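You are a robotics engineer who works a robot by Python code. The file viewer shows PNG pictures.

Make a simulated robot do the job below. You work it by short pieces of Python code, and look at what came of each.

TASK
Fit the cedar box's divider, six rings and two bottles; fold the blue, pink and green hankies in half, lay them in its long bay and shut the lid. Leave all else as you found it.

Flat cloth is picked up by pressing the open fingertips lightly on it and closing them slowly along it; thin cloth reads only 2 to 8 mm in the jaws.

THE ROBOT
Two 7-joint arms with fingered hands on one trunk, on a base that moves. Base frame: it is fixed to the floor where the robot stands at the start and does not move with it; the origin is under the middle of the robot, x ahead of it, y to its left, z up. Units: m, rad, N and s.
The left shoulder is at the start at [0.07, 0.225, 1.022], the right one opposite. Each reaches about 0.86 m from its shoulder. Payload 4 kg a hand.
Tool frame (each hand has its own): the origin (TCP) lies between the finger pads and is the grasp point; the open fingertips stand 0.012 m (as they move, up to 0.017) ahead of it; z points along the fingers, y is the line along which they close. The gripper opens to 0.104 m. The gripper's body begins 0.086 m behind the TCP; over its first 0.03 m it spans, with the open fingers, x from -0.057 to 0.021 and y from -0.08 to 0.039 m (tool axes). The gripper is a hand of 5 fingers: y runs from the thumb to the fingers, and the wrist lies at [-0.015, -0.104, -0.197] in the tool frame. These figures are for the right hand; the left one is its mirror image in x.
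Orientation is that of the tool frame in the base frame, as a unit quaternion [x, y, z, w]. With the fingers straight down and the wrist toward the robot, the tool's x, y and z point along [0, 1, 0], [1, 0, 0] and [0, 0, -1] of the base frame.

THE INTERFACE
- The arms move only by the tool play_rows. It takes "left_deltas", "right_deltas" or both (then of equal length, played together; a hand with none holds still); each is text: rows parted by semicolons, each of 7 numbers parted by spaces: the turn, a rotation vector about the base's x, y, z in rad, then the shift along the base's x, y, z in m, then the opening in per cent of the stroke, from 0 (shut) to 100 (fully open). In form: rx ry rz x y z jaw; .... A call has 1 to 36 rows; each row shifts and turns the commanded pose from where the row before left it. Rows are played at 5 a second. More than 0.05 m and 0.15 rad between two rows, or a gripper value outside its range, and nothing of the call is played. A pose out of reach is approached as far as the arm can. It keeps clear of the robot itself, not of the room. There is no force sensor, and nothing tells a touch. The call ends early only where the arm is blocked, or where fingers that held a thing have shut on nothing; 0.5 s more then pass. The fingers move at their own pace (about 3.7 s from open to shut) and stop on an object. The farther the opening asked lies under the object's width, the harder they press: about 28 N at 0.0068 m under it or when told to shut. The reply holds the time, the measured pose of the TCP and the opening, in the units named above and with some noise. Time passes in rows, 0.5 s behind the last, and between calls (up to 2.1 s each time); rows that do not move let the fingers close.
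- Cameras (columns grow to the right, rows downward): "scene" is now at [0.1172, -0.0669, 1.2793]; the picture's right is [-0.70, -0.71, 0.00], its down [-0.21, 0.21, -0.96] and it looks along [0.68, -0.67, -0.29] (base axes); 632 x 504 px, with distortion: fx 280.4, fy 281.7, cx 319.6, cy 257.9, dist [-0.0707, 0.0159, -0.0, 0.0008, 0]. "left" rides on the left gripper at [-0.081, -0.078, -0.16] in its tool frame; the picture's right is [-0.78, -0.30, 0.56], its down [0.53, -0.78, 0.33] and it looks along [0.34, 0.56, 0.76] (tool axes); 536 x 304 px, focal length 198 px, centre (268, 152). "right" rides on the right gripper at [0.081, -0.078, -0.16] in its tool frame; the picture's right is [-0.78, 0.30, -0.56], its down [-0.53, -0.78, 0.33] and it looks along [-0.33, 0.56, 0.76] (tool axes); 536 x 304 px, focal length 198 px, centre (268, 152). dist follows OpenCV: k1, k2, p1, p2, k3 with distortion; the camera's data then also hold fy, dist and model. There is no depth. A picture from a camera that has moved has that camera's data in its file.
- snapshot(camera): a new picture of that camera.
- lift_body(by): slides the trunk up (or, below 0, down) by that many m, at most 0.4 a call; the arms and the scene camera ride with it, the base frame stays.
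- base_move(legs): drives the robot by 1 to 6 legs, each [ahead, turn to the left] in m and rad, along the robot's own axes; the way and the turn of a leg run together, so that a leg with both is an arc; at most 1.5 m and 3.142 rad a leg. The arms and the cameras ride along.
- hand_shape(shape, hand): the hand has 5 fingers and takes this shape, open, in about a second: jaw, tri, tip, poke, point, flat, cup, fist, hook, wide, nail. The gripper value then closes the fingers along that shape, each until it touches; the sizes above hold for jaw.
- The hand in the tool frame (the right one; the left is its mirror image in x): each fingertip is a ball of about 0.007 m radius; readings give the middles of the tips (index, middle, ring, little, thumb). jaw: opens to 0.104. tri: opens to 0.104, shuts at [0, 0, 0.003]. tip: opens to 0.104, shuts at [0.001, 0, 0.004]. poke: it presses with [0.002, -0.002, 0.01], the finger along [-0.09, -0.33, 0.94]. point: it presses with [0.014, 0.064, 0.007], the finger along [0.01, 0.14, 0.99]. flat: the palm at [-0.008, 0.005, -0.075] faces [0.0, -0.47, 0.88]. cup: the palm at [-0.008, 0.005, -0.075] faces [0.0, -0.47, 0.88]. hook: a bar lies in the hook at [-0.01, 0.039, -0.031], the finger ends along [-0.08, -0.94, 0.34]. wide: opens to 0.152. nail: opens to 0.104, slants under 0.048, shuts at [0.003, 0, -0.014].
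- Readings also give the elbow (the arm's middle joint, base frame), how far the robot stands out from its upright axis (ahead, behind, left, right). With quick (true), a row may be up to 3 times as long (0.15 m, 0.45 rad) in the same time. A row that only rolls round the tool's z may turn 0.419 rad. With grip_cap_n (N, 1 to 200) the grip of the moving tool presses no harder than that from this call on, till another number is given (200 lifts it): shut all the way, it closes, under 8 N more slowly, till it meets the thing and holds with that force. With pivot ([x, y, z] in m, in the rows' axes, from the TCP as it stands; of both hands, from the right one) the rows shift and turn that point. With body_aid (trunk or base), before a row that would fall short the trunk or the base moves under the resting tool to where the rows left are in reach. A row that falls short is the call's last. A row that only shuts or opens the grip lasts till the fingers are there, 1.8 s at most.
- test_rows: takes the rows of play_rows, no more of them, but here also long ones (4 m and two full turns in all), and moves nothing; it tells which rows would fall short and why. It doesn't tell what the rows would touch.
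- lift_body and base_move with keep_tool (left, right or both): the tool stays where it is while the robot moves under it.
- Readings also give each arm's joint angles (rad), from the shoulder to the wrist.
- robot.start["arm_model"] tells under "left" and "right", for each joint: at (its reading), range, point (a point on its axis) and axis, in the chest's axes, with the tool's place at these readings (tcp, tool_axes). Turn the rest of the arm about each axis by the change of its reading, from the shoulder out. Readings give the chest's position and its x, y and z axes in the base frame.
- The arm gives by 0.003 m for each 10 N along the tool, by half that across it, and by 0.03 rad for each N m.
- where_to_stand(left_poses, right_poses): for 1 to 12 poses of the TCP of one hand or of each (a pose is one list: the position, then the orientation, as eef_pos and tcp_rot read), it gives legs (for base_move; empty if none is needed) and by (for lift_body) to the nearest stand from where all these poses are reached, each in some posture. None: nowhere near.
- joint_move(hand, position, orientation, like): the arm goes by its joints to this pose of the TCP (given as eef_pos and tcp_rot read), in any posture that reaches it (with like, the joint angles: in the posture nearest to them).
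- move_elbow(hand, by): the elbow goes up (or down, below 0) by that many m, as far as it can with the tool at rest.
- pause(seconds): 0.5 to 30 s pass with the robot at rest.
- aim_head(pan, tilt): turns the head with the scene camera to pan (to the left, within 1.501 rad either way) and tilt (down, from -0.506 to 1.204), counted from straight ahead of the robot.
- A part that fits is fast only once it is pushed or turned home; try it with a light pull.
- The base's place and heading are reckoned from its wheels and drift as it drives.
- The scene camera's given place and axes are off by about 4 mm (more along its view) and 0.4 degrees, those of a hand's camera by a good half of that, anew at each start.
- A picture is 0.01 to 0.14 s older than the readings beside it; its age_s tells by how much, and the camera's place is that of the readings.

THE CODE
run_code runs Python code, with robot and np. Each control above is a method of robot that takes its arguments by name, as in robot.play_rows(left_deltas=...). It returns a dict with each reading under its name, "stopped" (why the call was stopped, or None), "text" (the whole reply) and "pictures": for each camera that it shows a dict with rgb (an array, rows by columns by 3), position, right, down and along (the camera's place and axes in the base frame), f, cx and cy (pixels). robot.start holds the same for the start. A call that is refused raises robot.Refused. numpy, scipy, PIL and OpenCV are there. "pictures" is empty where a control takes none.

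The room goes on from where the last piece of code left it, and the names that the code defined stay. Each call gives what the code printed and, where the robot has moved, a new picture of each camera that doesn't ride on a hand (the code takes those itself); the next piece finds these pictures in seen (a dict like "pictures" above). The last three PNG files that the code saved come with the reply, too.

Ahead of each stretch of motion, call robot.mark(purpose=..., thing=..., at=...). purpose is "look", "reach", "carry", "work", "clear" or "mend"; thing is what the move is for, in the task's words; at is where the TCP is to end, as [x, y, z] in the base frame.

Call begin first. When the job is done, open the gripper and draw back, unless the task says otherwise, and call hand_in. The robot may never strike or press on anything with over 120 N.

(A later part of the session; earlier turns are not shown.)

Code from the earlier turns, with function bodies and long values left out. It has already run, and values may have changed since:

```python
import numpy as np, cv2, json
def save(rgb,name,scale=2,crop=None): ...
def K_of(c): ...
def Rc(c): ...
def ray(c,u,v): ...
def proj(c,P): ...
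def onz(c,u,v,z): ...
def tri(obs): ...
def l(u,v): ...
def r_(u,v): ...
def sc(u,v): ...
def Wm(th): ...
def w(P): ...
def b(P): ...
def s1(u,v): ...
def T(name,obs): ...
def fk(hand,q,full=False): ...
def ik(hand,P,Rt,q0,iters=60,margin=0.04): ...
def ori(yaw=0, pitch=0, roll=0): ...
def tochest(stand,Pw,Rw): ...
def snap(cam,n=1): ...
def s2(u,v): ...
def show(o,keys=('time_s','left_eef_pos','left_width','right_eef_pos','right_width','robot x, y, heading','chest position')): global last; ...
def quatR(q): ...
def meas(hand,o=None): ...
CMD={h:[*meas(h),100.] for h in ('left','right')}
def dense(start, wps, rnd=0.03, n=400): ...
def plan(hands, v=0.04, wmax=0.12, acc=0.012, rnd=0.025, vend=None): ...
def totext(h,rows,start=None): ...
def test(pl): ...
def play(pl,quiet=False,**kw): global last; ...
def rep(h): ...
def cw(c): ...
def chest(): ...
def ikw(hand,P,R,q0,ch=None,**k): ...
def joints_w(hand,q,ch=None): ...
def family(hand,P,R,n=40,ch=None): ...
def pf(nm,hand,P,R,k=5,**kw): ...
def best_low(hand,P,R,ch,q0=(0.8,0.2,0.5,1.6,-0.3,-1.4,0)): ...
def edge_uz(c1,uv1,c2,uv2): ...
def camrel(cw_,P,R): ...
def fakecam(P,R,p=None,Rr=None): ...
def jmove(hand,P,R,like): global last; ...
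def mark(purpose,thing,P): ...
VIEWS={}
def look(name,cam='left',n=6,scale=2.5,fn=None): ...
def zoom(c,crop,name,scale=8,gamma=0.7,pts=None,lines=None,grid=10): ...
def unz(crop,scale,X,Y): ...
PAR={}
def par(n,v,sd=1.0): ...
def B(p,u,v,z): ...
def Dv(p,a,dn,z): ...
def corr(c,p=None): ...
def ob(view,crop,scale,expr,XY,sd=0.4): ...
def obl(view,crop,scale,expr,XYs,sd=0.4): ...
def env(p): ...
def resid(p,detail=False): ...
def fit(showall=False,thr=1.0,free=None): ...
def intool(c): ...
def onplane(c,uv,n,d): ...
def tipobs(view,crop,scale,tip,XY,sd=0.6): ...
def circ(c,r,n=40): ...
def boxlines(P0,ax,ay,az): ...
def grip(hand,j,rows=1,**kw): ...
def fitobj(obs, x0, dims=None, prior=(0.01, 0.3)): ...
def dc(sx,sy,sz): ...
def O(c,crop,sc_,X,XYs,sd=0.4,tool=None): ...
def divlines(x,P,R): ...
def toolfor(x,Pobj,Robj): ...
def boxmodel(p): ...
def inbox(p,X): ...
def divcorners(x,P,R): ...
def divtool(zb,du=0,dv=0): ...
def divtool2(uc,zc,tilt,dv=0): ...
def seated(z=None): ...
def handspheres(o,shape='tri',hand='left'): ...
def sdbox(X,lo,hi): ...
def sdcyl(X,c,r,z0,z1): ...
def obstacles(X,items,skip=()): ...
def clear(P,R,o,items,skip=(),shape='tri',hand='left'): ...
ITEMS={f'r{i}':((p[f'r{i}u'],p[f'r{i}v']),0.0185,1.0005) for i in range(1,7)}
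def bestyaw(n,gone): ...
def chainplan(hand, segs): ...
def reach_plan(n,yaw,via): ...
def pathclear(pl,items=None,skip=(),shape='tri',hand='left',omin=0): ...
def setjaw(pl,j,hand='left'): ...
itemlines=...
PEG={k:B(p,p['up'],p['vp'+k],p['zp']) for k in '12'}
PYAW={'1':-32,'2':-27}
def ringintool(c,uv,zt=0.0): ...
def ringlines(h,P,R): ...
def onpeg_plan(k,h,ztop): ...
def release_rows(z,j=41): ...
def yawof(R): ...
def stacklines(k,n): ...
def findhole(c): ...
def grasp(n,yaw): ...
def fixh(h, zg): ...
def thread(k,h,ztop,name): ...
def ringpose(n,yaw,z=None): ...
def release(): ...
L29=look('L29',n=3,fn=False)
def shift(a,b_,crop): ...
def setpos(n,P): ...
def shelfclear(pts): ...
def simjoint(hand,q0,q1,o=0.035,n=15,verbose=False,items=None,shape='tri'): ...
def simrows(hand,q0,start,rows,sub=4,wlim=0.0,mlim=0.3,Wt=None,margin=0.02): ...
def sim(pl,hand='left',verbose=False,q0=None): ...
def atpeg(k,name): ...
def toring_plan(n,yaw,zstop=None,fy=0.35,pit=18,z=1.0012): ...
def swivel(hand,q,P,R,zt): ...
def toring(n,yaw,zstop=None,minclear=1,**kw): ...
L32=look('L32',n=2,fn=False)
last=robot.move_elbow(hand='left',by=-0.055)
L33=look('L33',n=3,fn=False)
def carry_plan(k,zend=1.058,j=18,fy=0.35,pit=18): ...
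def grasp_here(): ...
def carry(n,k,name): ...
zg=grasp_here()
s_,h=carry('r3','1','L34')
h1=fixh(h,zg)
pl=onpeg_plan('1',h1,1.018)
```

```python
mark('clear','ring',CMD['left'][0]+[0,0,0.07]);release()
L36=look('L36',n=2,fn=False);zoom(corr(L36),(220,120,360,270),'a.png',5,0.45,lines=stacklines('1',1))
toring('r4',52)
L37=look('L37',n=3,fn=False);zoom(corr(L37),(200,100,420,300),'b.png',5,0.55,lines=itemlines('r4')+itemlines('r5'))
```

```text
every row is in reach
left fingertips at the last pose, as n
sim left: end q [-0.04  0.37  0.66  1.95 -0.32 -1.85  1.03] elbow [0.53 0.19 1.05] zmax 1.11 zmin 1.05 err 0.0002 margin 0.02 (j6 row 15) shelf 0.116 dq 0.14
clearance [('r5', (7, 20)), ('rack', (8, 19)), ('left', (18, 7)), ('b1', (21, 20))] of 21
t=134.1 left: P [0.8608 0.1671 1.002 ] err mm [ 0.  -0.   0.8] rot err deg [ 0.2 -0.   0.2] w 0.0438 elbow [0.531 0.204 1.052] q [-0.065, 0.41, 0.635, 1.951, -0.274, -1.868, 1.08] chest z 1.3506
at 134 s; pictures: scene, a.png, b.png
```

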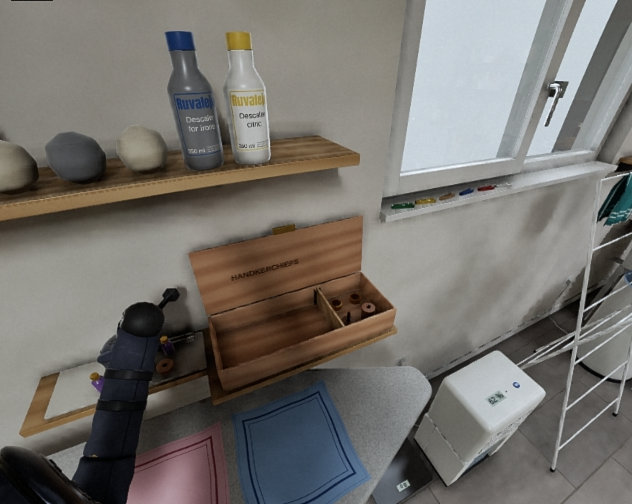

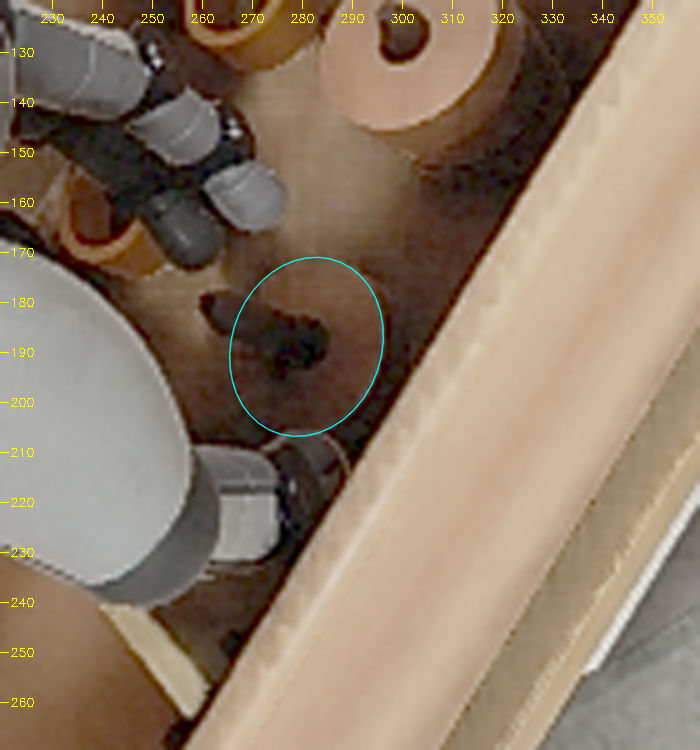

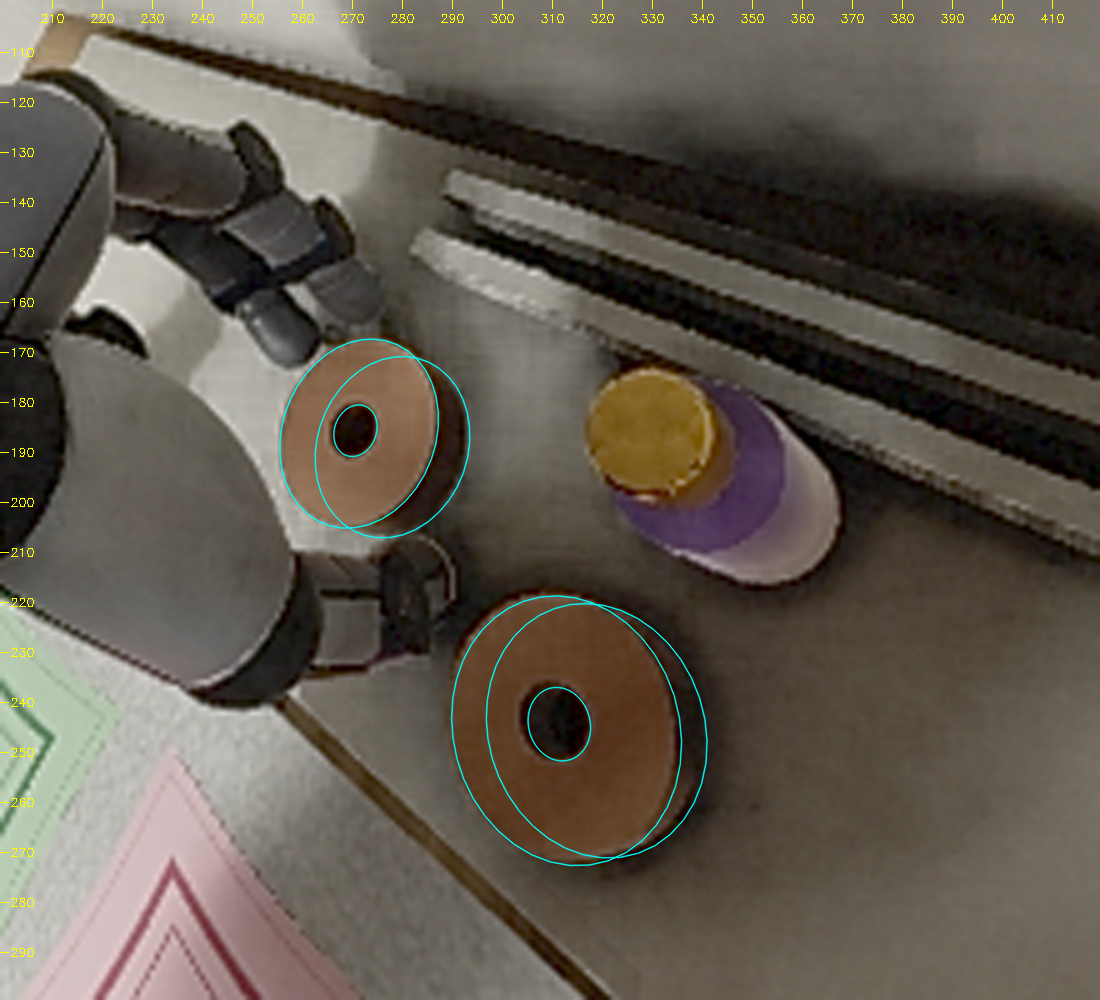

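```python
def grasp_here():
    P,R=CMD['left'][0].copy(),CMD['left'][1];P[2]-=meas('left')[0][2]-1.0012
    play({'left':[(P,R,20),(P,R,20)]},grip_cap_n=10);print(last['left_fingertips'])
    if not 0.024<last['left_width']<0.037: raise Exception('grip')
    return meas('left')[0][2]
zg=grasp_here()
s_,h=carry('r4','1','L38')
```

```text
t=135.4 left: P [0.8606 0.1669 1.0013] err mm [-0.1 -0.2  0.9] rot err deg [ 0.  -0.1  0.2] w 0.0282 elbow [0.53  0.204 1.052] q [-0.065, 0.408, 0.635, 1.951, -0.274, -1.866, 1.08] chest z 1.3506
[[-0.0093, 0.0202, 0.0048], [0.0089, 0.0205, 0.0041], [0.0254, -0.0066, -0.0615], [0.0354, -0.0071, -0.0665], [-0.0001, -0.0245, 0.0028]]
sim left: end q [ 0.68  0.17 -0.32  1.52 -0.03 -1.56  0.58] elbow [ 0.6  -0.03  1.11] zmax 1.11 zmin 1.05 err 0.0002 margin 0.02 (j6 row 3) shelf 0.117 dq 0.11
clearance [('rack', (7, 0)), ('r5', (13, 0)), ('divider', (19, 22)), ('front', (19, 22))] of 23
t=140.4 left: P [ 0.7752 -0.359   1.0582] err mm [-0.3  0.1  0.3] rot err deg [ 0.1 -0.2 -0. ] w 0.0292 elbow [ 0.615 -0.018  1.116] q [0.7, 0.234, -0.408, 1.525, 0.037, -1.557, 0.66] chest z 1.351
hole 0.5366452661571529 [-0.0006  0.0016  0.0001]
at 140 s; pictures: scene, a.png
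```

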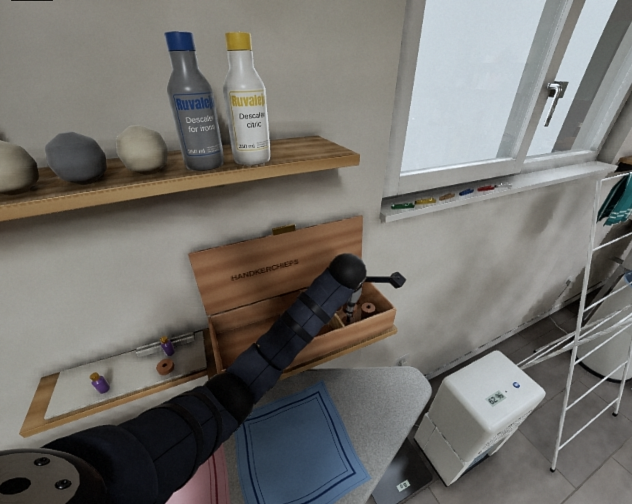

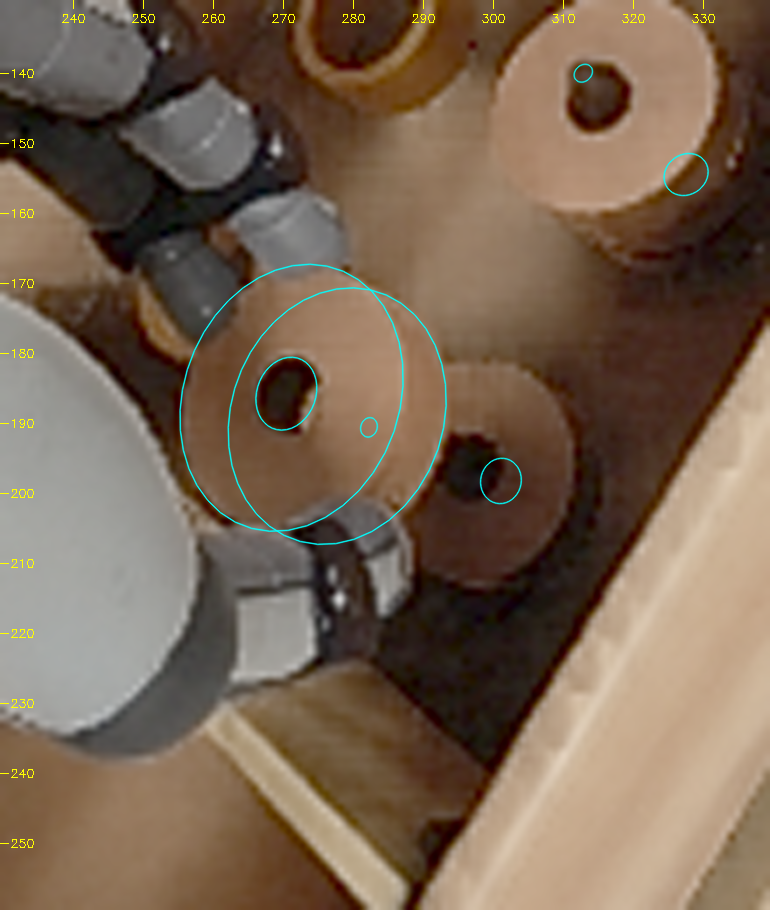

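```python
h1=fixh(h,zg);print(h1)
e=thread('1',h1,1.018,'L39')
s2,h2=findhole(VIEWS['L39'])
if np.abs(e).max()<0.0015 and np.linalg.norm(h2-h)<0.0015:
    mark('clear','ring',CMD['left'][0]+[0,0,0.07]);release()
    L40=look('L40',n=2,fn=False);zoom(corr(L40),(220,120,360,270),'a.png',5,0.45,lines=stacklines('1',2))
    toring('r5',40)
    L41=look('L41',n=3,fn=False);zoom(corr(L41),(200,100,420,300),'c.png',5,0.55,lines=itemlines('r5'))
```

```text
[-0.0006  0.0016  0.0004]
t=142.2 left: P [ 0.7759 -0.3587  1.0185] err mm [-0.3  0.1  0.2] rot err deg [ 0.1 -0.2 -0. ] w 0.0292 elbow [ 0.605 -0.008  1.104] q [0.646, 0.232, -0.417, 1.477, 0.014, -1.461, 0.679] chest z 1.351
hole after 0.4443513200051824 [-0.001   0.0008  0.    ]
every row is in reach
left fingertips at the last pose, as n
sim left: end q [-0.05  0.31  0.54  2.07 -0.31 -1.83  0.96] elbow [0.51 0.18 1.04] zmax 1.11 zmin 1.04 err 0.0002 margin 0.02 (j6 row 15) shelf 0.124 dq 0.14
clearance [('b2', (12, 15)), ('c2', (13, 19)), ('rack', (16, 19)), ('left', (18, 7))] of 20
t=148.8 left: P [0.8365 0.1067 1.0016] err mm [-0.2  0.2  0.4] rot err deg [ 0.3 -0.1  0.3] w 0.0432 elbow [0.514 0.197 1.045] q [-0.079, 0.361, 0.506, 2.066, -0.272, -1.855, 1.021] chest z 1.3505
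at 149 s; pictures: scene, b.png, a.png, c.png
```

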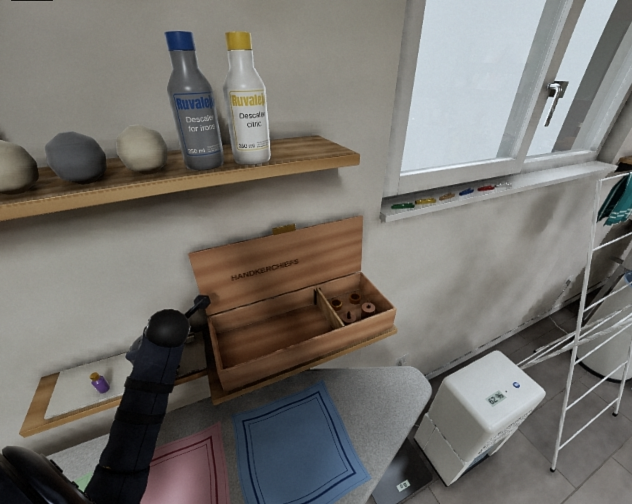

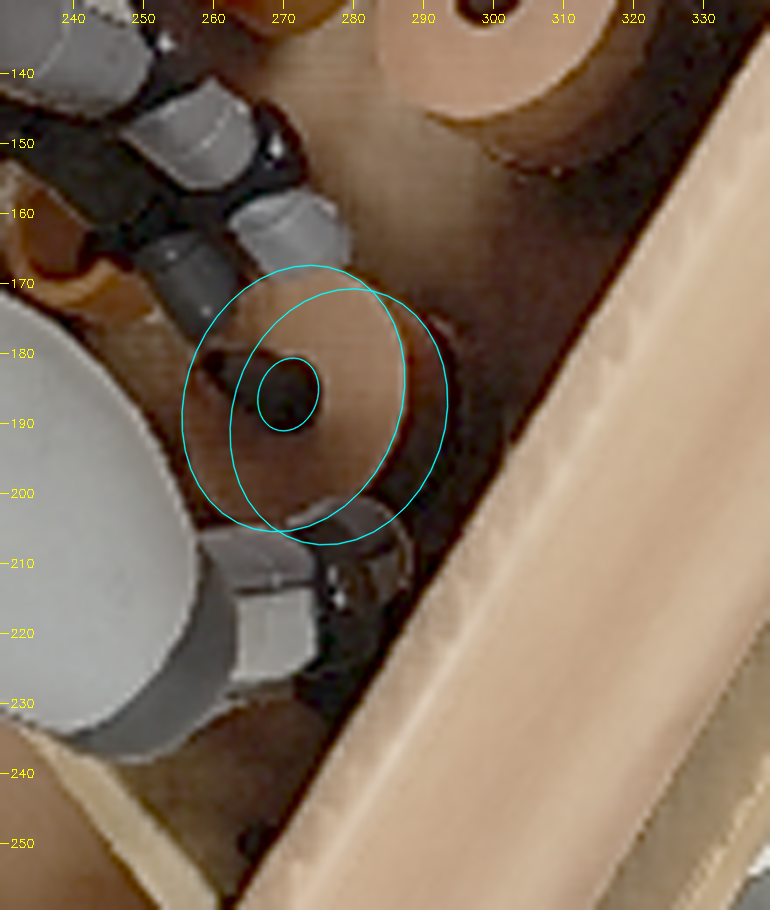

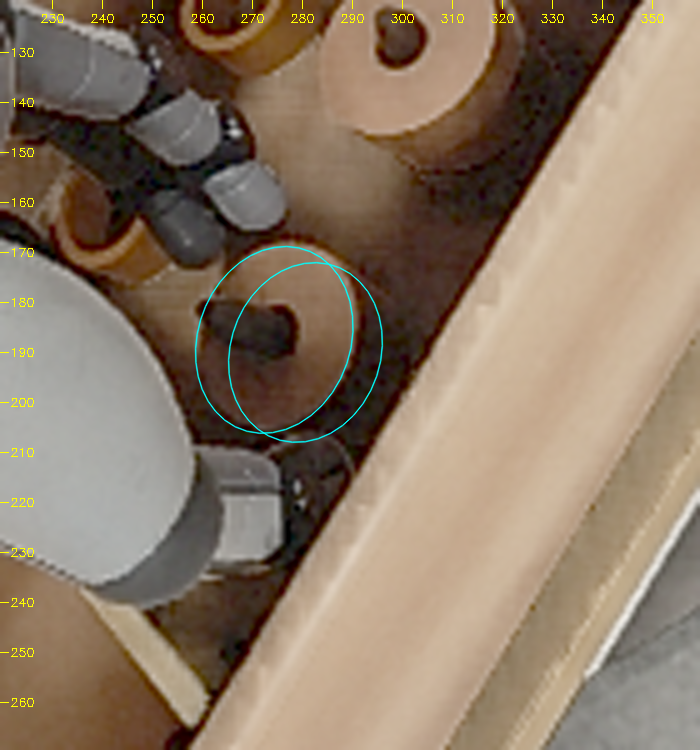

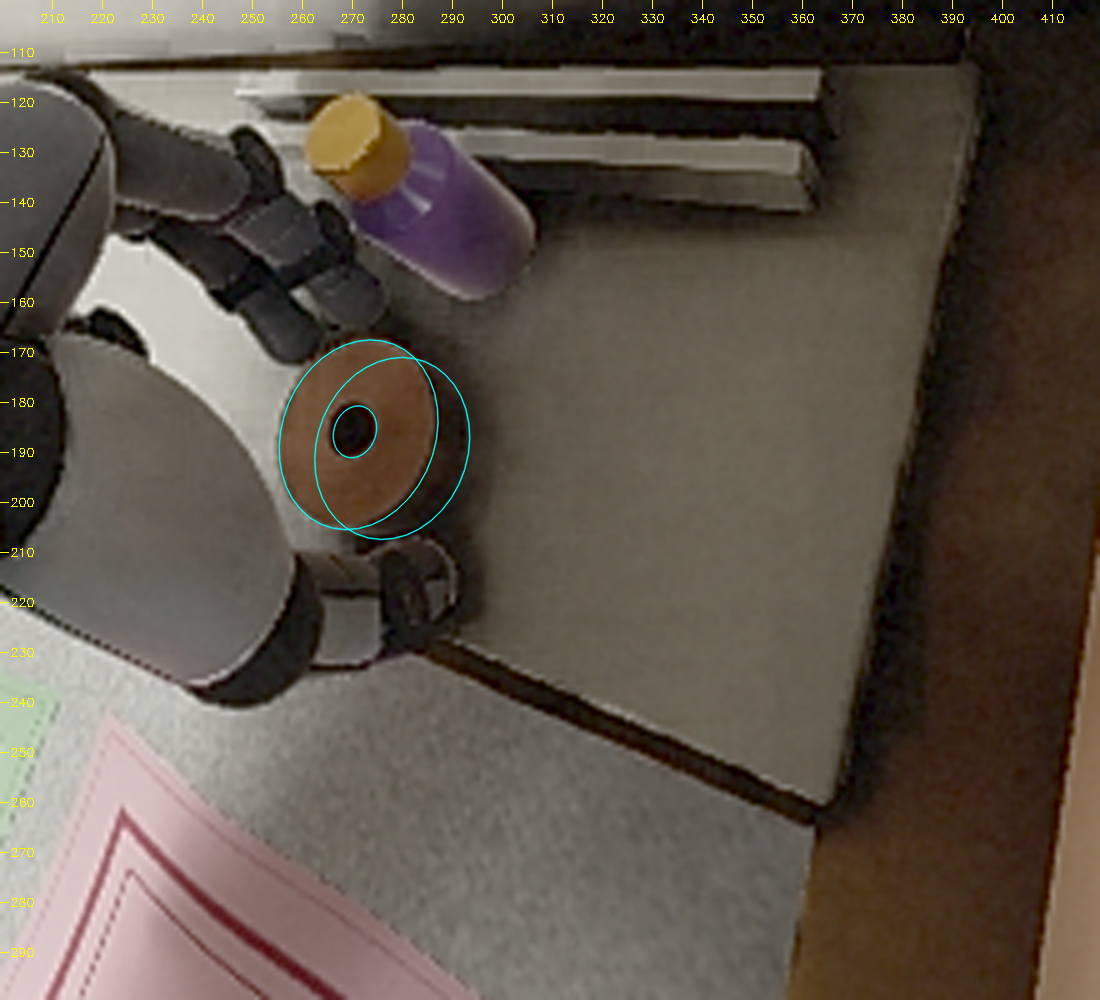

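```python
zg=grasp_here()
s_,h=carry('r5','1','L42')
if s_>0.4 and np.linalg.norm(h-[0,0.002,0])<0.003:
    h1=fixh(h,zg);print(h1)
    e=thread('1',h1,1.027,'L43')
```

```text
t=150.3 left: P [0.8361 0.1064 1.0012] err mm [-0.5 -0.1  0.4] rot err deg [ 0.3 -0.1  0.3] w 0.0306 elbow [0.514 0.197 1.045] q [-0.08, 0.36, 0.504, 2.066, -0.272, -1.855, 1.023] chest z 1.3505
[[-0.009, 0.0215, 0.0044], [0.0075, 0.0203, 0.004], [0.0246, -0.0066, -0.0628], [0.0359, -0.0081, -0.0679], [-0.0006, -0.0235, 0.0033]]
sim left: end q [ 0.67  0.15 -0.3   1.52 -0.05 -1.56  0.57] elbow [ 0.59 -0.03  1.11] zmax 1.11 zmin 1.05 err 0.0002 margin 0.02 (j6 row 3) shelf 0.118 dq 0.11
clearance [('b2', (10, 0)), ('c2', (13, 0)), ('divider', (19, 21)), ('front', (19, 21))] of 22
t=155.1 left: P [ 0.7754 -0.3593  1.0578] err mm [-0.1 -0.2 -0.1] rot err deg [ 0.3 -0.1 -0. ] w 0.0296 elbow [ 0.611 -0.02   1.115] q [0.7, 0.222, -0.394, 1.518, 0.028, -1.56, 0.644] chest z 1.3507
hole 0.5529934476568944 [-0.001   0.002   0.0001]
[-0.0011  0.0019  0.0003]
t=156.6 left: P [ 0.7765 -0.358   1.0272] err mm [ 0.4  0.2 -0. ] rot err deg [ 0.4 -0.1 -0. ] w 0.0296 elbow [ 0.605 -0.012  1.105] q [0.654, 0.222, -0.4, 1.485, 0.01, -1.487, 0.66] chest z 1.3507
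hole after 0.5295192631897294 [-0.0012  0.0016  0.0001]
at 157 s; pictures: scene, a.png, b.png
```

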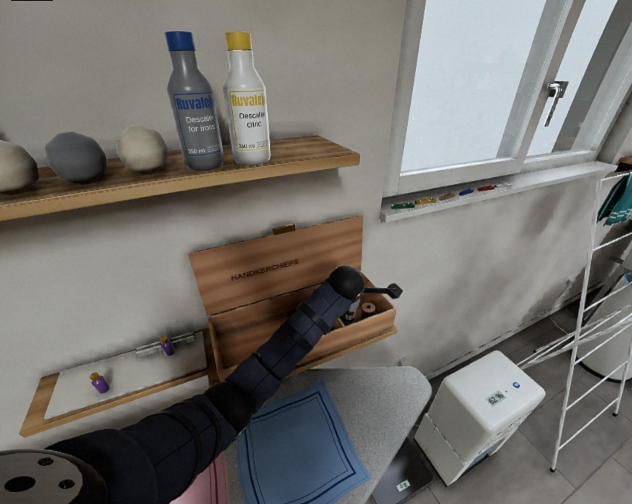

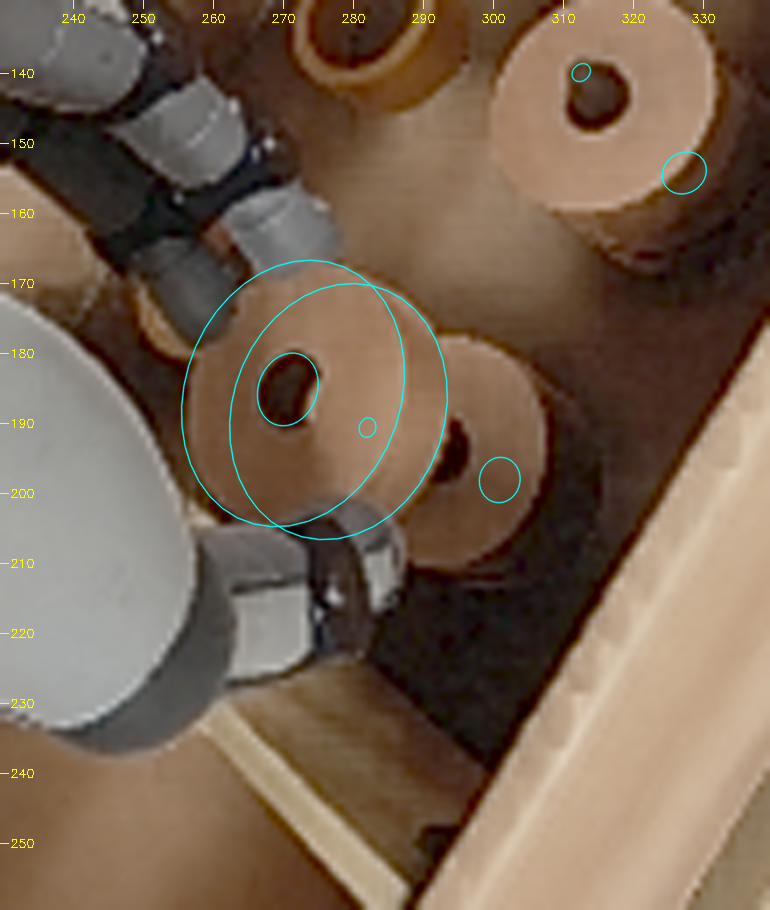

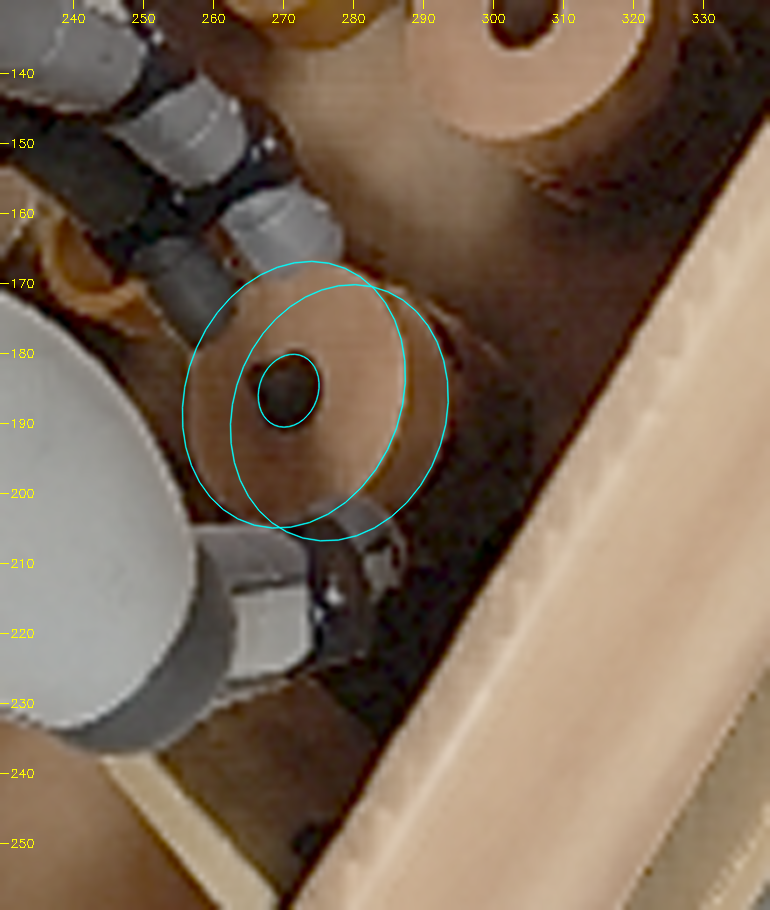

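```python
mark('clear','ring',CMD['left'][0]+[0,0,0.07]);release()
ITEMS['s1']=(tuple(PEG['1'][:2]),0.0195,1.0255)
P,e=tri([(corr(L37),*unz((200,100),5,650,431)),(corr(L41),*unz((200,100),5,346,133))]);print('b2 cap',P,e)
print(onz(corr(L37),*unz((200,100),5,650,431),1.042),onz(corr(L41),*unz((200,100),5,346,133),1.042))
print('b1',onz(corr(L29),*unz((200,100),5,235,854),1.042))
def bottlelines(c_,z0=0.989):
    return [circ([c_[0],c_[1],z0+dz],r) for dz,r in ((0.053,0.0075),(0.041,0.0075),(0.035,0.011),(0.001,0.011))]
zoom(corr(L41),(250,105,320,170),'a.png',12,0.55,lines=bottlelines(ITEMS['b2'][0]))
zoom(corr(L29),(230,240,310,295),'b.png',12,0.55,lines=bottlelines(ITEMS['b1'][0]))
p=PAR;SOCK={k:B(p,p['us'],p['vs'+k],p['zs']) for k in '12'}
zoom(corr(VIEWS['L42']),(255,100,310,155),'c.png',14,0.55,lines=[circ(SOCK['2'],0.012),circ(SOCK['2'],0.0155)])
for k in '12':
    for z in (1.039,):
        print('sock',k,z,[(y,*clear([*SOCK[k][:2],z],ori(y,2),0.024,ITEMS)) for y in range(-90,61,15)])
for n in '12':
    print('b',n,[(y,*clear([*ITEMS['b'+n][0],1.039],ori(y,2),0.026,ITEMS,skip=('b'+n,'c'+n))) for y in range(-90,61,15)])
```

```text
b2 cap [0.882  0.0957 1.0416] [0.0003, 0.0003]
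[0.8817 0.0958 1.042 ] [0.8821 0.0951 1.042 ]
b1 [0.8361 0.2407 1.042 ]
sock 1 1.039 [(-90, -3, 'lid'), (-75, -6, 'lid'), (-60, -6, 'lid'), (-45, -2, 'lid'), (-30, -2, 'back'), (-15, -3, 'back'), (0, -2, 'back'), (15, 1, 'back'), (30, 4, 'back'), (45, 2, 'divider'), (60, 0, 'divider')]
sock 2 1.039 [(-90, -3, 'lid'), (-75, -6, 'lid'), (-60, -6, 'lid'), (-45, -2, 'lid'), (-30, -2, 'back'), (-15, -3, 'back'), (0, -2, 'back'), (15, 1, 'back'), (30, 4, 'back'), (45, 6, 'right'), (60, 1, 'right')]
b 1 [(-90, 41, 'wall'), (-75, 42, 'wall'), (-60, 42, 'wall'), (-45, 46, 'wall'), (-30, 52, 'wall'), (-15, 50, 'wall'), (0, 51, 'wall'), (15, 55, 'wall'), (30, 59, 'wall'), (45, 63, 'wall'), (60, 49, 'wall')]
b 2 [(-90, -6, 'wall'), (-75, -5, 'wall'), (-60, -5, 'wall'), (-45, -2, 'wall'), (-30, 4, 'wall'), (-15, 2, 'wall'), (0, 3, 'wall'), (15, 7, 'wall'), (30, 12, 'wall'), (45, 15, 'wall'), (60, -17, 'lid')]
at 158 s; pictures: scene, a.png, b.png, c.png
```

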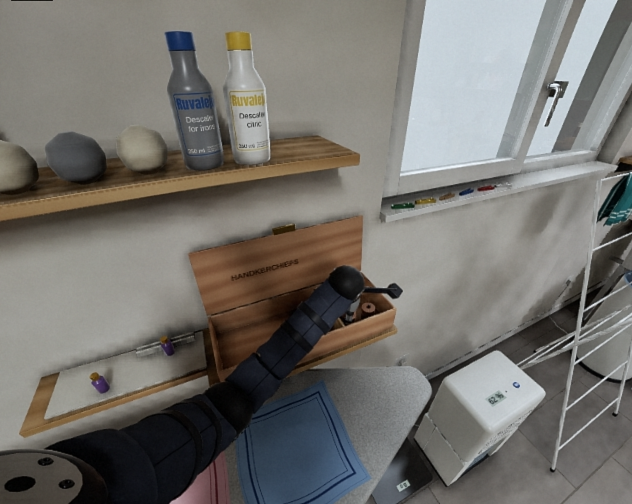

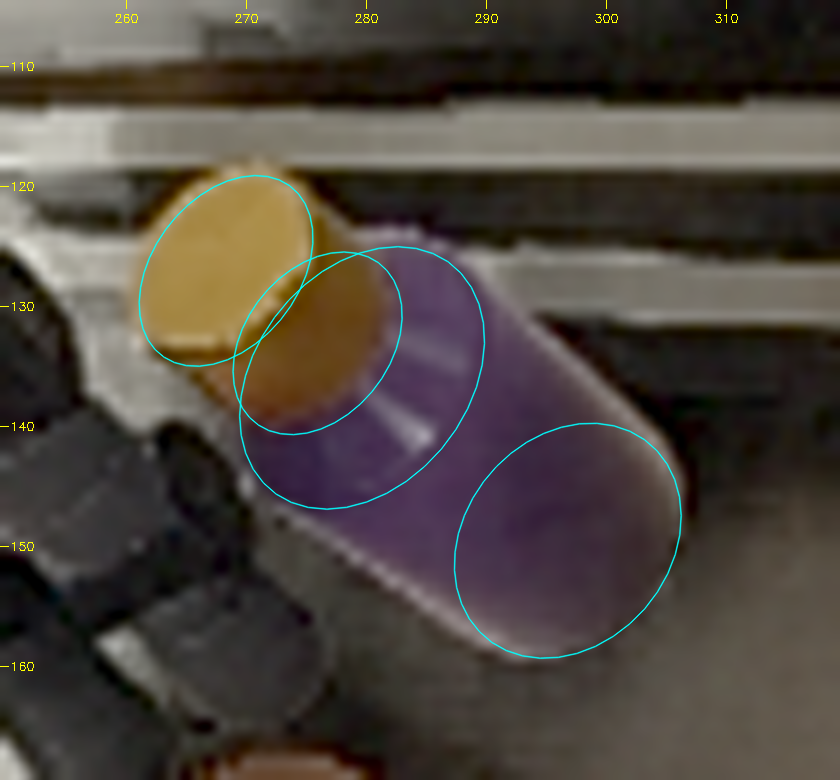

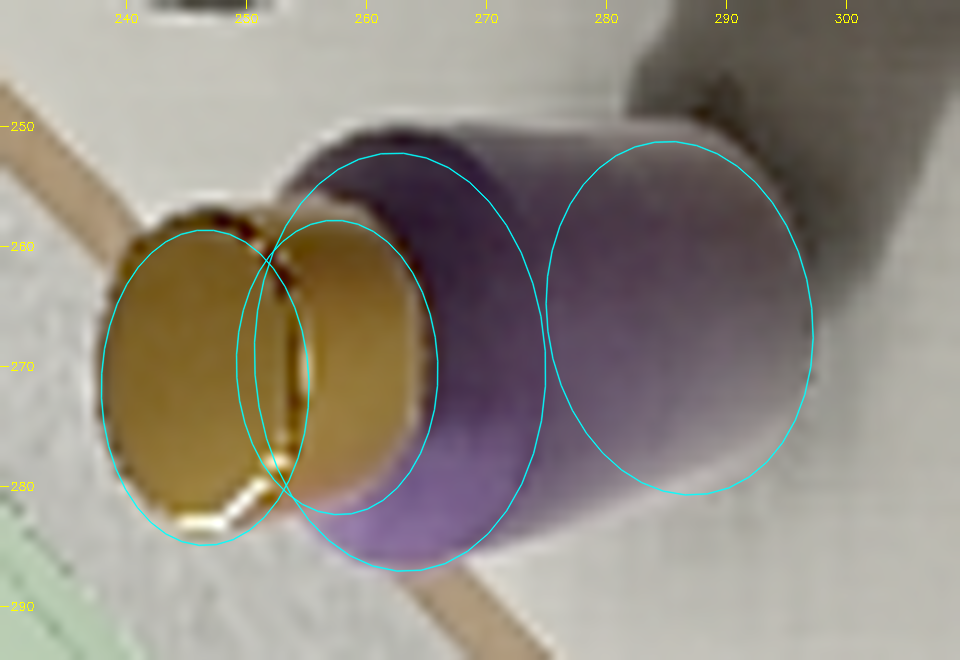

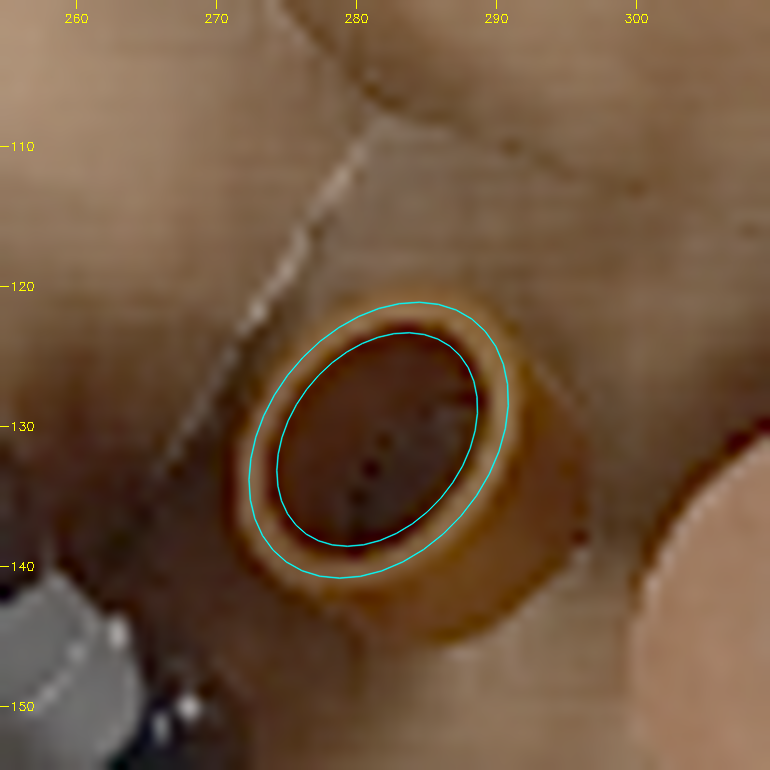

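```python
for n,c_ in (('1',(0.8360,0.2406)),('2',(0.8820,0.0956))):
    ITEMS['b'+n]=(c_,0.0115,1.027);ITEMS['c'+n]=(c_,0.008,1.042)
BP=11;GP=np.array([-0.0005,0.002,0.003])
def botpose(c_,yaw,z=1.0365,pit=BP):
    R=ori(yaw,pit);return np.array([c_[0],c_[1],z])-R@GP,R
for k in '12':
    print('sock',k,[(y,*clear(*botpose(SOCK[k],y),0.021,ITEMS)) for y in range(-45,31,15)])
for n in '12':
    print('b',n,[(y,*clear(*botpose(ITEMS['b'+n][0],y),0.024,ITEMS,skip=('b'+n,'c'+n))) for y in range(-45,46,15)])
def tobottle_plan(n,yaw,j=23):
    P0,R0_=CMD['left'][0].copy(),CMD['left'][1];P,R=botpose(ITEMS['b'+n][0],yaw);y0=yawof(R0_);j0=CMD['left'][2]
    wps=[([P0[0],P0[1],1.06],R0_,j0),([min(P0[0]+0.006,0.83),P0[1]+0.04,1.092],ori(y0,10),j0),([0.815,-0.06,1.095],ori(y0+(yaw-y0)*0.5,18),j),(P+[-0.012,-0.015,0.055],ori(yaw,BP+2),j),(P+[0,0,0.032],R,j),(P,R,j)]
    return plan({'left':wps},v=0.042,acc=0.009,vend=0.0035,rnd=0.015),P,R
pl,P,R=tobottle_plan('2',15);sim(pl);pathclear(pl,skip=('s1',));o=test(pl)
```

```text
sock 1 [(-45, 4, 'divider'), (-30, 5, 'back'), (-15, 5, 'back'), (0, 7, 'back'), (15, 10, 'back'), (30, 11, 'back')]
sock 2 [(-45, 7, 'back'), (-30, 5, 'back'), (-15, 5, 'back'), (0, 7, 'back'), (15, 10, 'back'), (30, 8, 'right')]
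b 1 [(-45, 56, 'wall'), (-30, 59, 'wall'), (-15, 58, 'wall'), (0, 59, 'wall'), (15, 63, 'wall'), (30, 67, 'wall'), (45, 69, 'wall')]
b 2 [(-45, 8, 'wall'), (-30, 11, 'wall'), (-15, 10, 'wall'), (0, 12, 'wall'), (15, 15, 'wall'), (30, 19, 'wall'), (45, 22, 'wall')]
sim left: end q [-0.24  0.56  0.52  2.12 -0.01 -1.56  0.88] elbow [0.53 0.27 1.08] zmax 1.11 zmin 1.08 err 0.0002 margin 0.19 (j4 row 10) shelf 0.120 dq 0.15
clearance [('c2', (3, 19)), ('b2', (4, 20)), ('front', (5, 0)), ('divider', (7, 0))] of 21
21 rows: every row is in reach
left fingertips at the last pose, as now bent (base frame): [[0.894, -0.191, 1.041], [0.896, -0.173, 1.041], [0.85, -0.155, 1.094], [0.848, -0.144, 1.099], [0.838, -0.18, 1.031]]
at 158 s; pictures: scene
```

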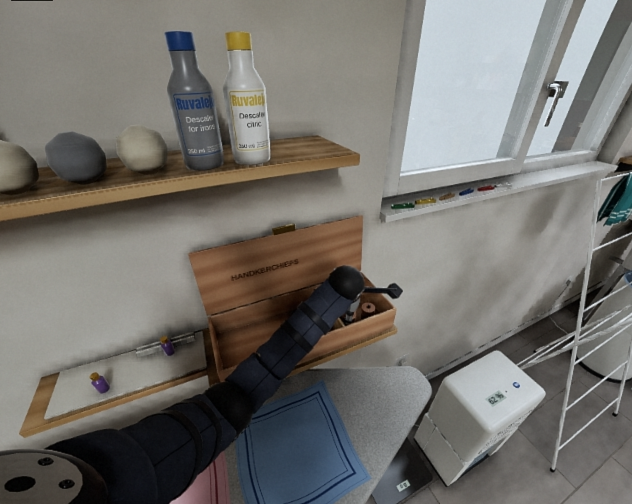

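```python
def botpose(c_,yaw,z=1.037,pit=BP):
    R=ori(yaw,pit);return np.array([c_[0],c_[1],z])-R@GP,R
pl,P,R=tobottle_plan('2',5,24);Q,E,sh,er=sim(pl);d=pathclear(pl,skip=('s1',))
if d>1 and sh>0.06:
    mark('reach','bottle',P);play(pl)
    print(last['left_fingertips'])
    L44=look('L44',n=3,fn=False);zoom(corr(L44),(230,130,330,240),'a.png',8,0.55,lines=bottlelines(ITEMS['b2'][0]))
    S44=look('S44','scene',4,fn=False);zoom(corr(S44),(310,270,400,335),'c.png',10,0.6,lines=stacklines('2',3)[2:]+stacklines('1',3)[2:])
```

```text
sim left: end q [-0.32  0.57  0.6   2.13  0.14 -1.43  0.75] elbow [0.52 0.29 1.09] zmax 1.11 zmin 1.08 err 0.0002 margin 0.18 (j4 row 10) shelf 0.120 dq 0.15
clearance [('c2', (3, 20)), ('b2', (4, 20)), ('front', (5, 0)), ('divider', (7, 0))] of 21
t=162.7 left: P [0.8796 0.0964 1.0396] err mm [0.1 0.5 0. ] rot err deg [0.3 0.1 0.1] w 0.0236 elbow [0.525 0.285 1.088] q [-0.321, 0.572, 0.599, 2.128, 0.136, -1.435, 0.744] chest z 1.3507
[[-0.0088, 0.0194, 0.003], [0.0091, 0.0206, 0.0039], [0.0254, -0.0072, -0.056], [0.0362, -0.0074, -0.0615], [0.0, -0.0198, 0.0032]]
at 163 s; pictures: scene, a.png, c.png
```

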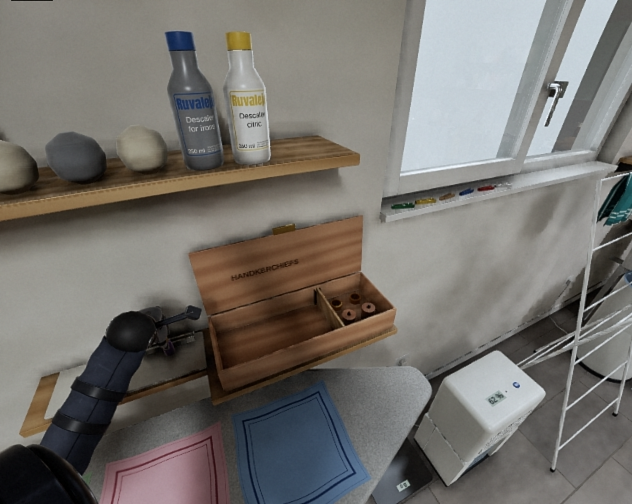

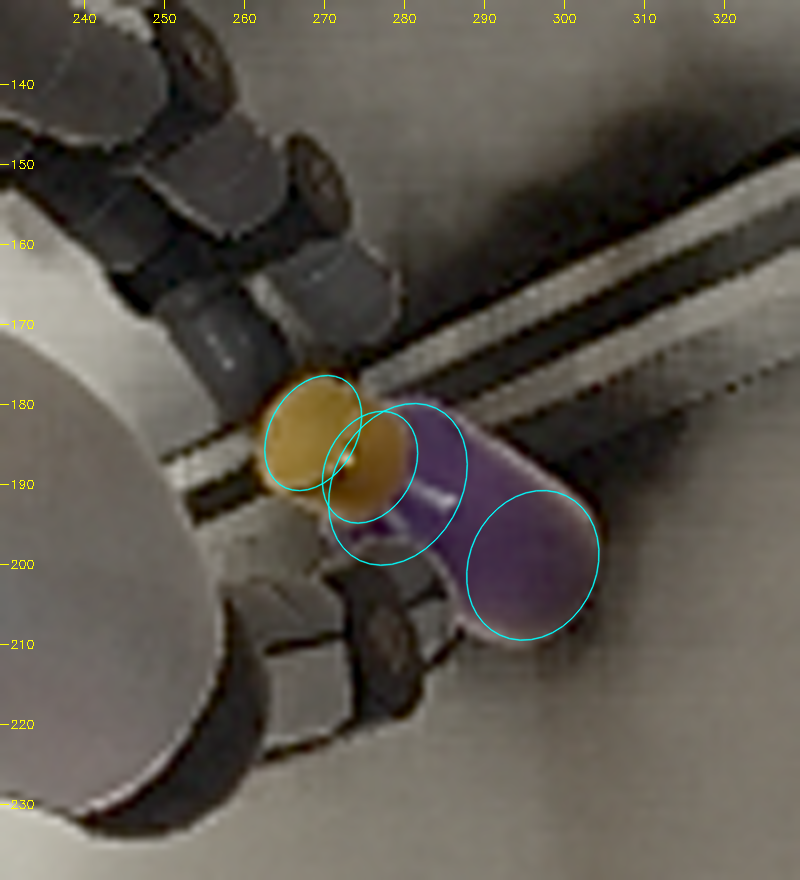

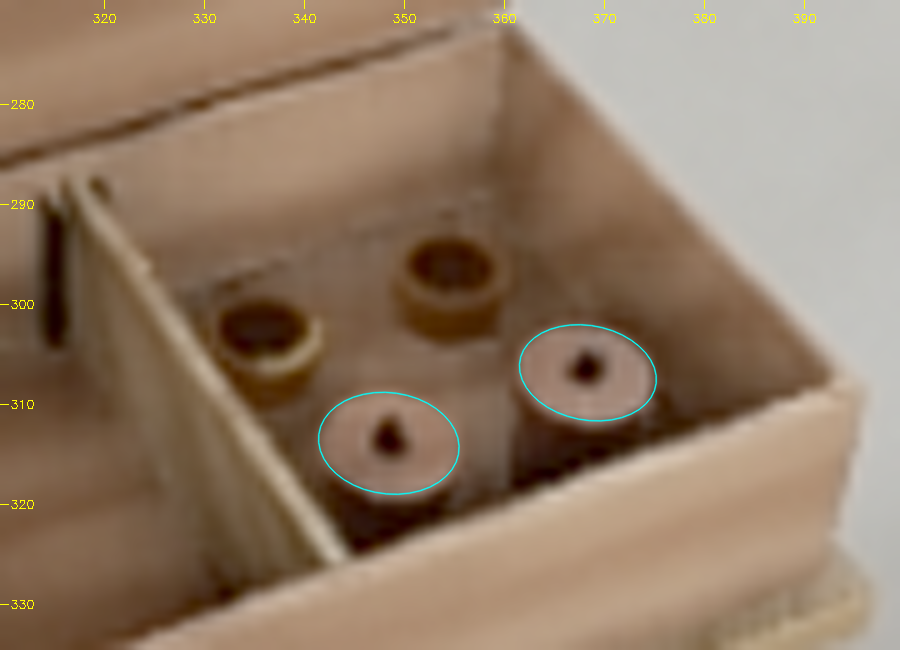

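```python
P,R=CMD['left'][0],CMD['left'][1]
play({'left':[(P,R,0)]*2},grip_cap_n=8);print(last['left_fingertips'])
L45=look('L45',n=3,fn=False);zoom(corr(L45),(230,130,330,240),'a.png',8,0.55,lines=bottlelines(ITEMS['b2'][0]))
```

```text
t=164.4 left: P [0.8796 0.0964 1.0396] err mm [0.1 0.5 0. ] rot err deg [0.3 0.1 0.1] w 0.0068 elbow [0.525 0.285 1.088] q [-0.321, 0.572, 0.6, 2.128, 0.138, -1.435, 0.744] chest z 1.3507
[[-0.0088, 0.0092, 0.0053], [0.0092, 0.0106, 0.0043], [0.0252, -0.0068, -0.0615], [0.0352, -0.0086, -0.0679], [-0.0005, -0.0125, 0.0023]]
at 164 s; pictures: scene, a.png
```

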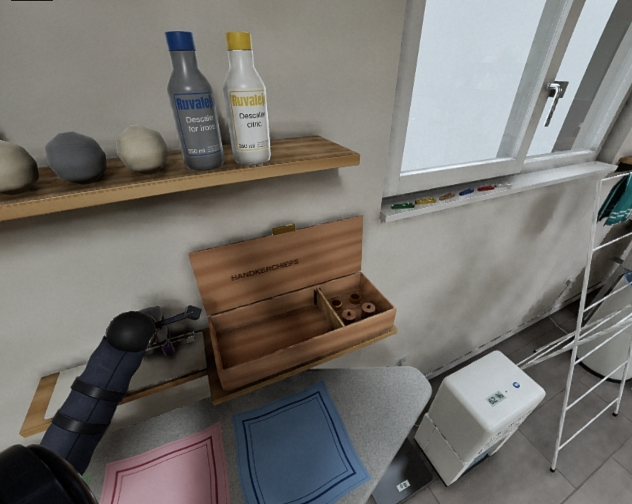

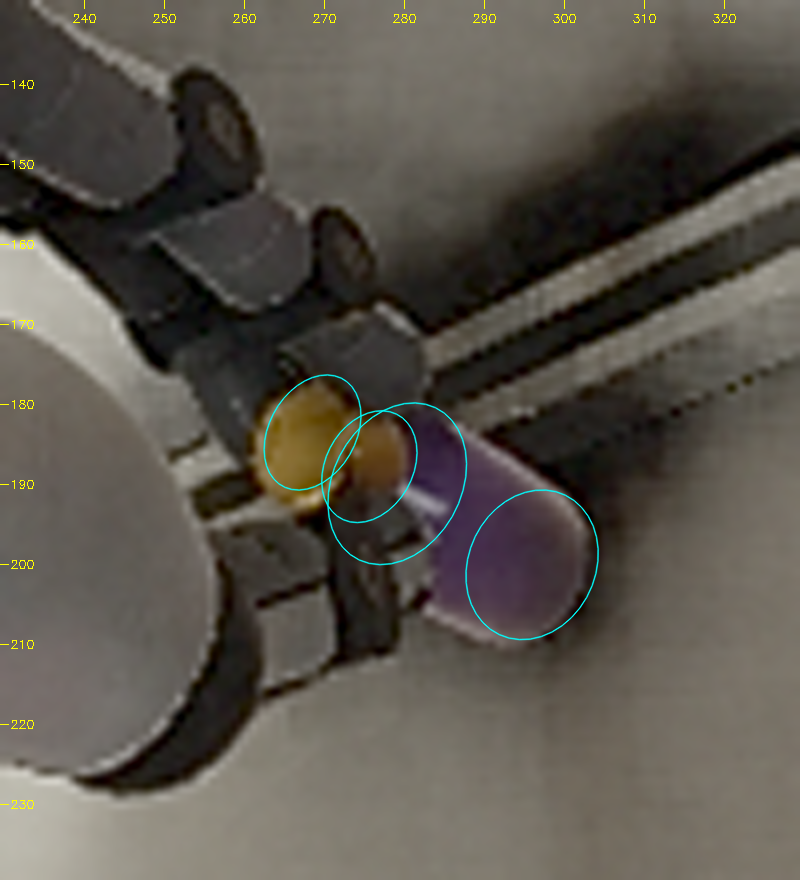

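```python
def botcarry_plan(k,yaw,zend=1.066):
    P0,R0_=CMD['left'][0].copy(),CMD['left'][1];Pe,R=botpose(SOCK[k],yaw,zend);y0=yawof(R0_)
    wps=[(P0+[0,0,0.035],R0_,0),(P0+[-0.025,-0.02,0.08],ori(y0,BP+2),0),([0.82,-0.05,1.125],ori((y0+yaw)/2,16),0),([0.828,-0.30,1.125],ori(yaw,BP+2),0),(Pe+[-0.003,0.008,0.045],R,0),(Pe+[0,0,0.015],R,0),(Pe,R,0)]
    return setjaw(plan({'left':wps},v=0.038,acc=0.007,vend=0.005,rnd=0.015),0),Pe,R
def botclear(pl):
    d=9
    for P,R,j in pl['left'][3:]:
        ax=R@(ori(0,BP).T@np.array([0,0,-1.]));X=np.array([P+R@GP+ax*t for t in (0.02,0.038)])
        d=min(d,min((v-0.013).min() for k_,v in obstacles(X,ITEMS).items()))
    print('bottle clearance',round(d,4));return d
ITEMS.pop('b2');ITEMS.pop('c2')
pl,Pe,R=botcarry_plan('2',-10);Q,E,sh,er=sim(pl);d=pathclear(pl,omin=0.008);botclear(pl);o=test(pl)
if d>2 and sh>0.06 and er<0.002:
    mark('carry','bottle',botpose(SOCK['2'],-10)[0]);play(pl)
    print(last['left_fingertips'])
    L46=look('L46',n=6,fn=False)
    P_,R_=L46['tool'];c0=P_+R_@GP
    zoom(corr(L46),(245,155,335,235),'a.png',12,0.5,lines=bottlelines(c0,c0[2]-0.048)+[circ(SOCK['2'],0.013),circ(SOCK['2'],0.0165),circ(SOCK['2']-[0,0,0.0165],0.0165)])
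    zoom(corr(L46),(200,110,400,300),'b.png',5,0.5,lines=boxmodel(PAR))
```

```text
sim left: end q [ 0.97  0.08 -0.51  0.97 -0.25 -1.41  1.06] elbow [ 0.61 -0.1   1.18] zmax 1.19 zmin 1.09 err 0.0002 margin 0.15 (j6 row 9) shelf 0.101 dq 0.15
clearance [('lid', (16, 21)), ('wall', (20, 0)), ('back', (26, 22)), ('right', (27, 22))] of 23
bottle clearance 0.0095
23 rows: every row is in reach
left fingertips at the last pose, as now bent (base frame): [[0.678, -0.677, 1.066], [0.687, -0.662, 1.067], [0.668, -0.634, 1.128], [0.671, -0.623, 1.134], [0.662, -0.659, 1.063]]
t=169.4 left: P [ 0.8456 -0.4239  1.0682] err mm [ 0.   0.2 -0.4] rot err deg [ 0.3 -0.1  0.2] w 0.0052 elbow [ 0.61  -0.098  1.179] q [0.972, 0.073, -0.501, 0.963, -0.271, -1.417, 1.052] chest z 1.3502
[[-0.0088, 0.0092, 0.0053], [0.0083, 0.0107, 0.004], [0.0252, -0.0039, -0.0652], [0.037, -0.0042, -0.0704], [-0.0005, -0.0125, 0.0023]]
at 169 s; pictures: scene, a.png, b.png
```

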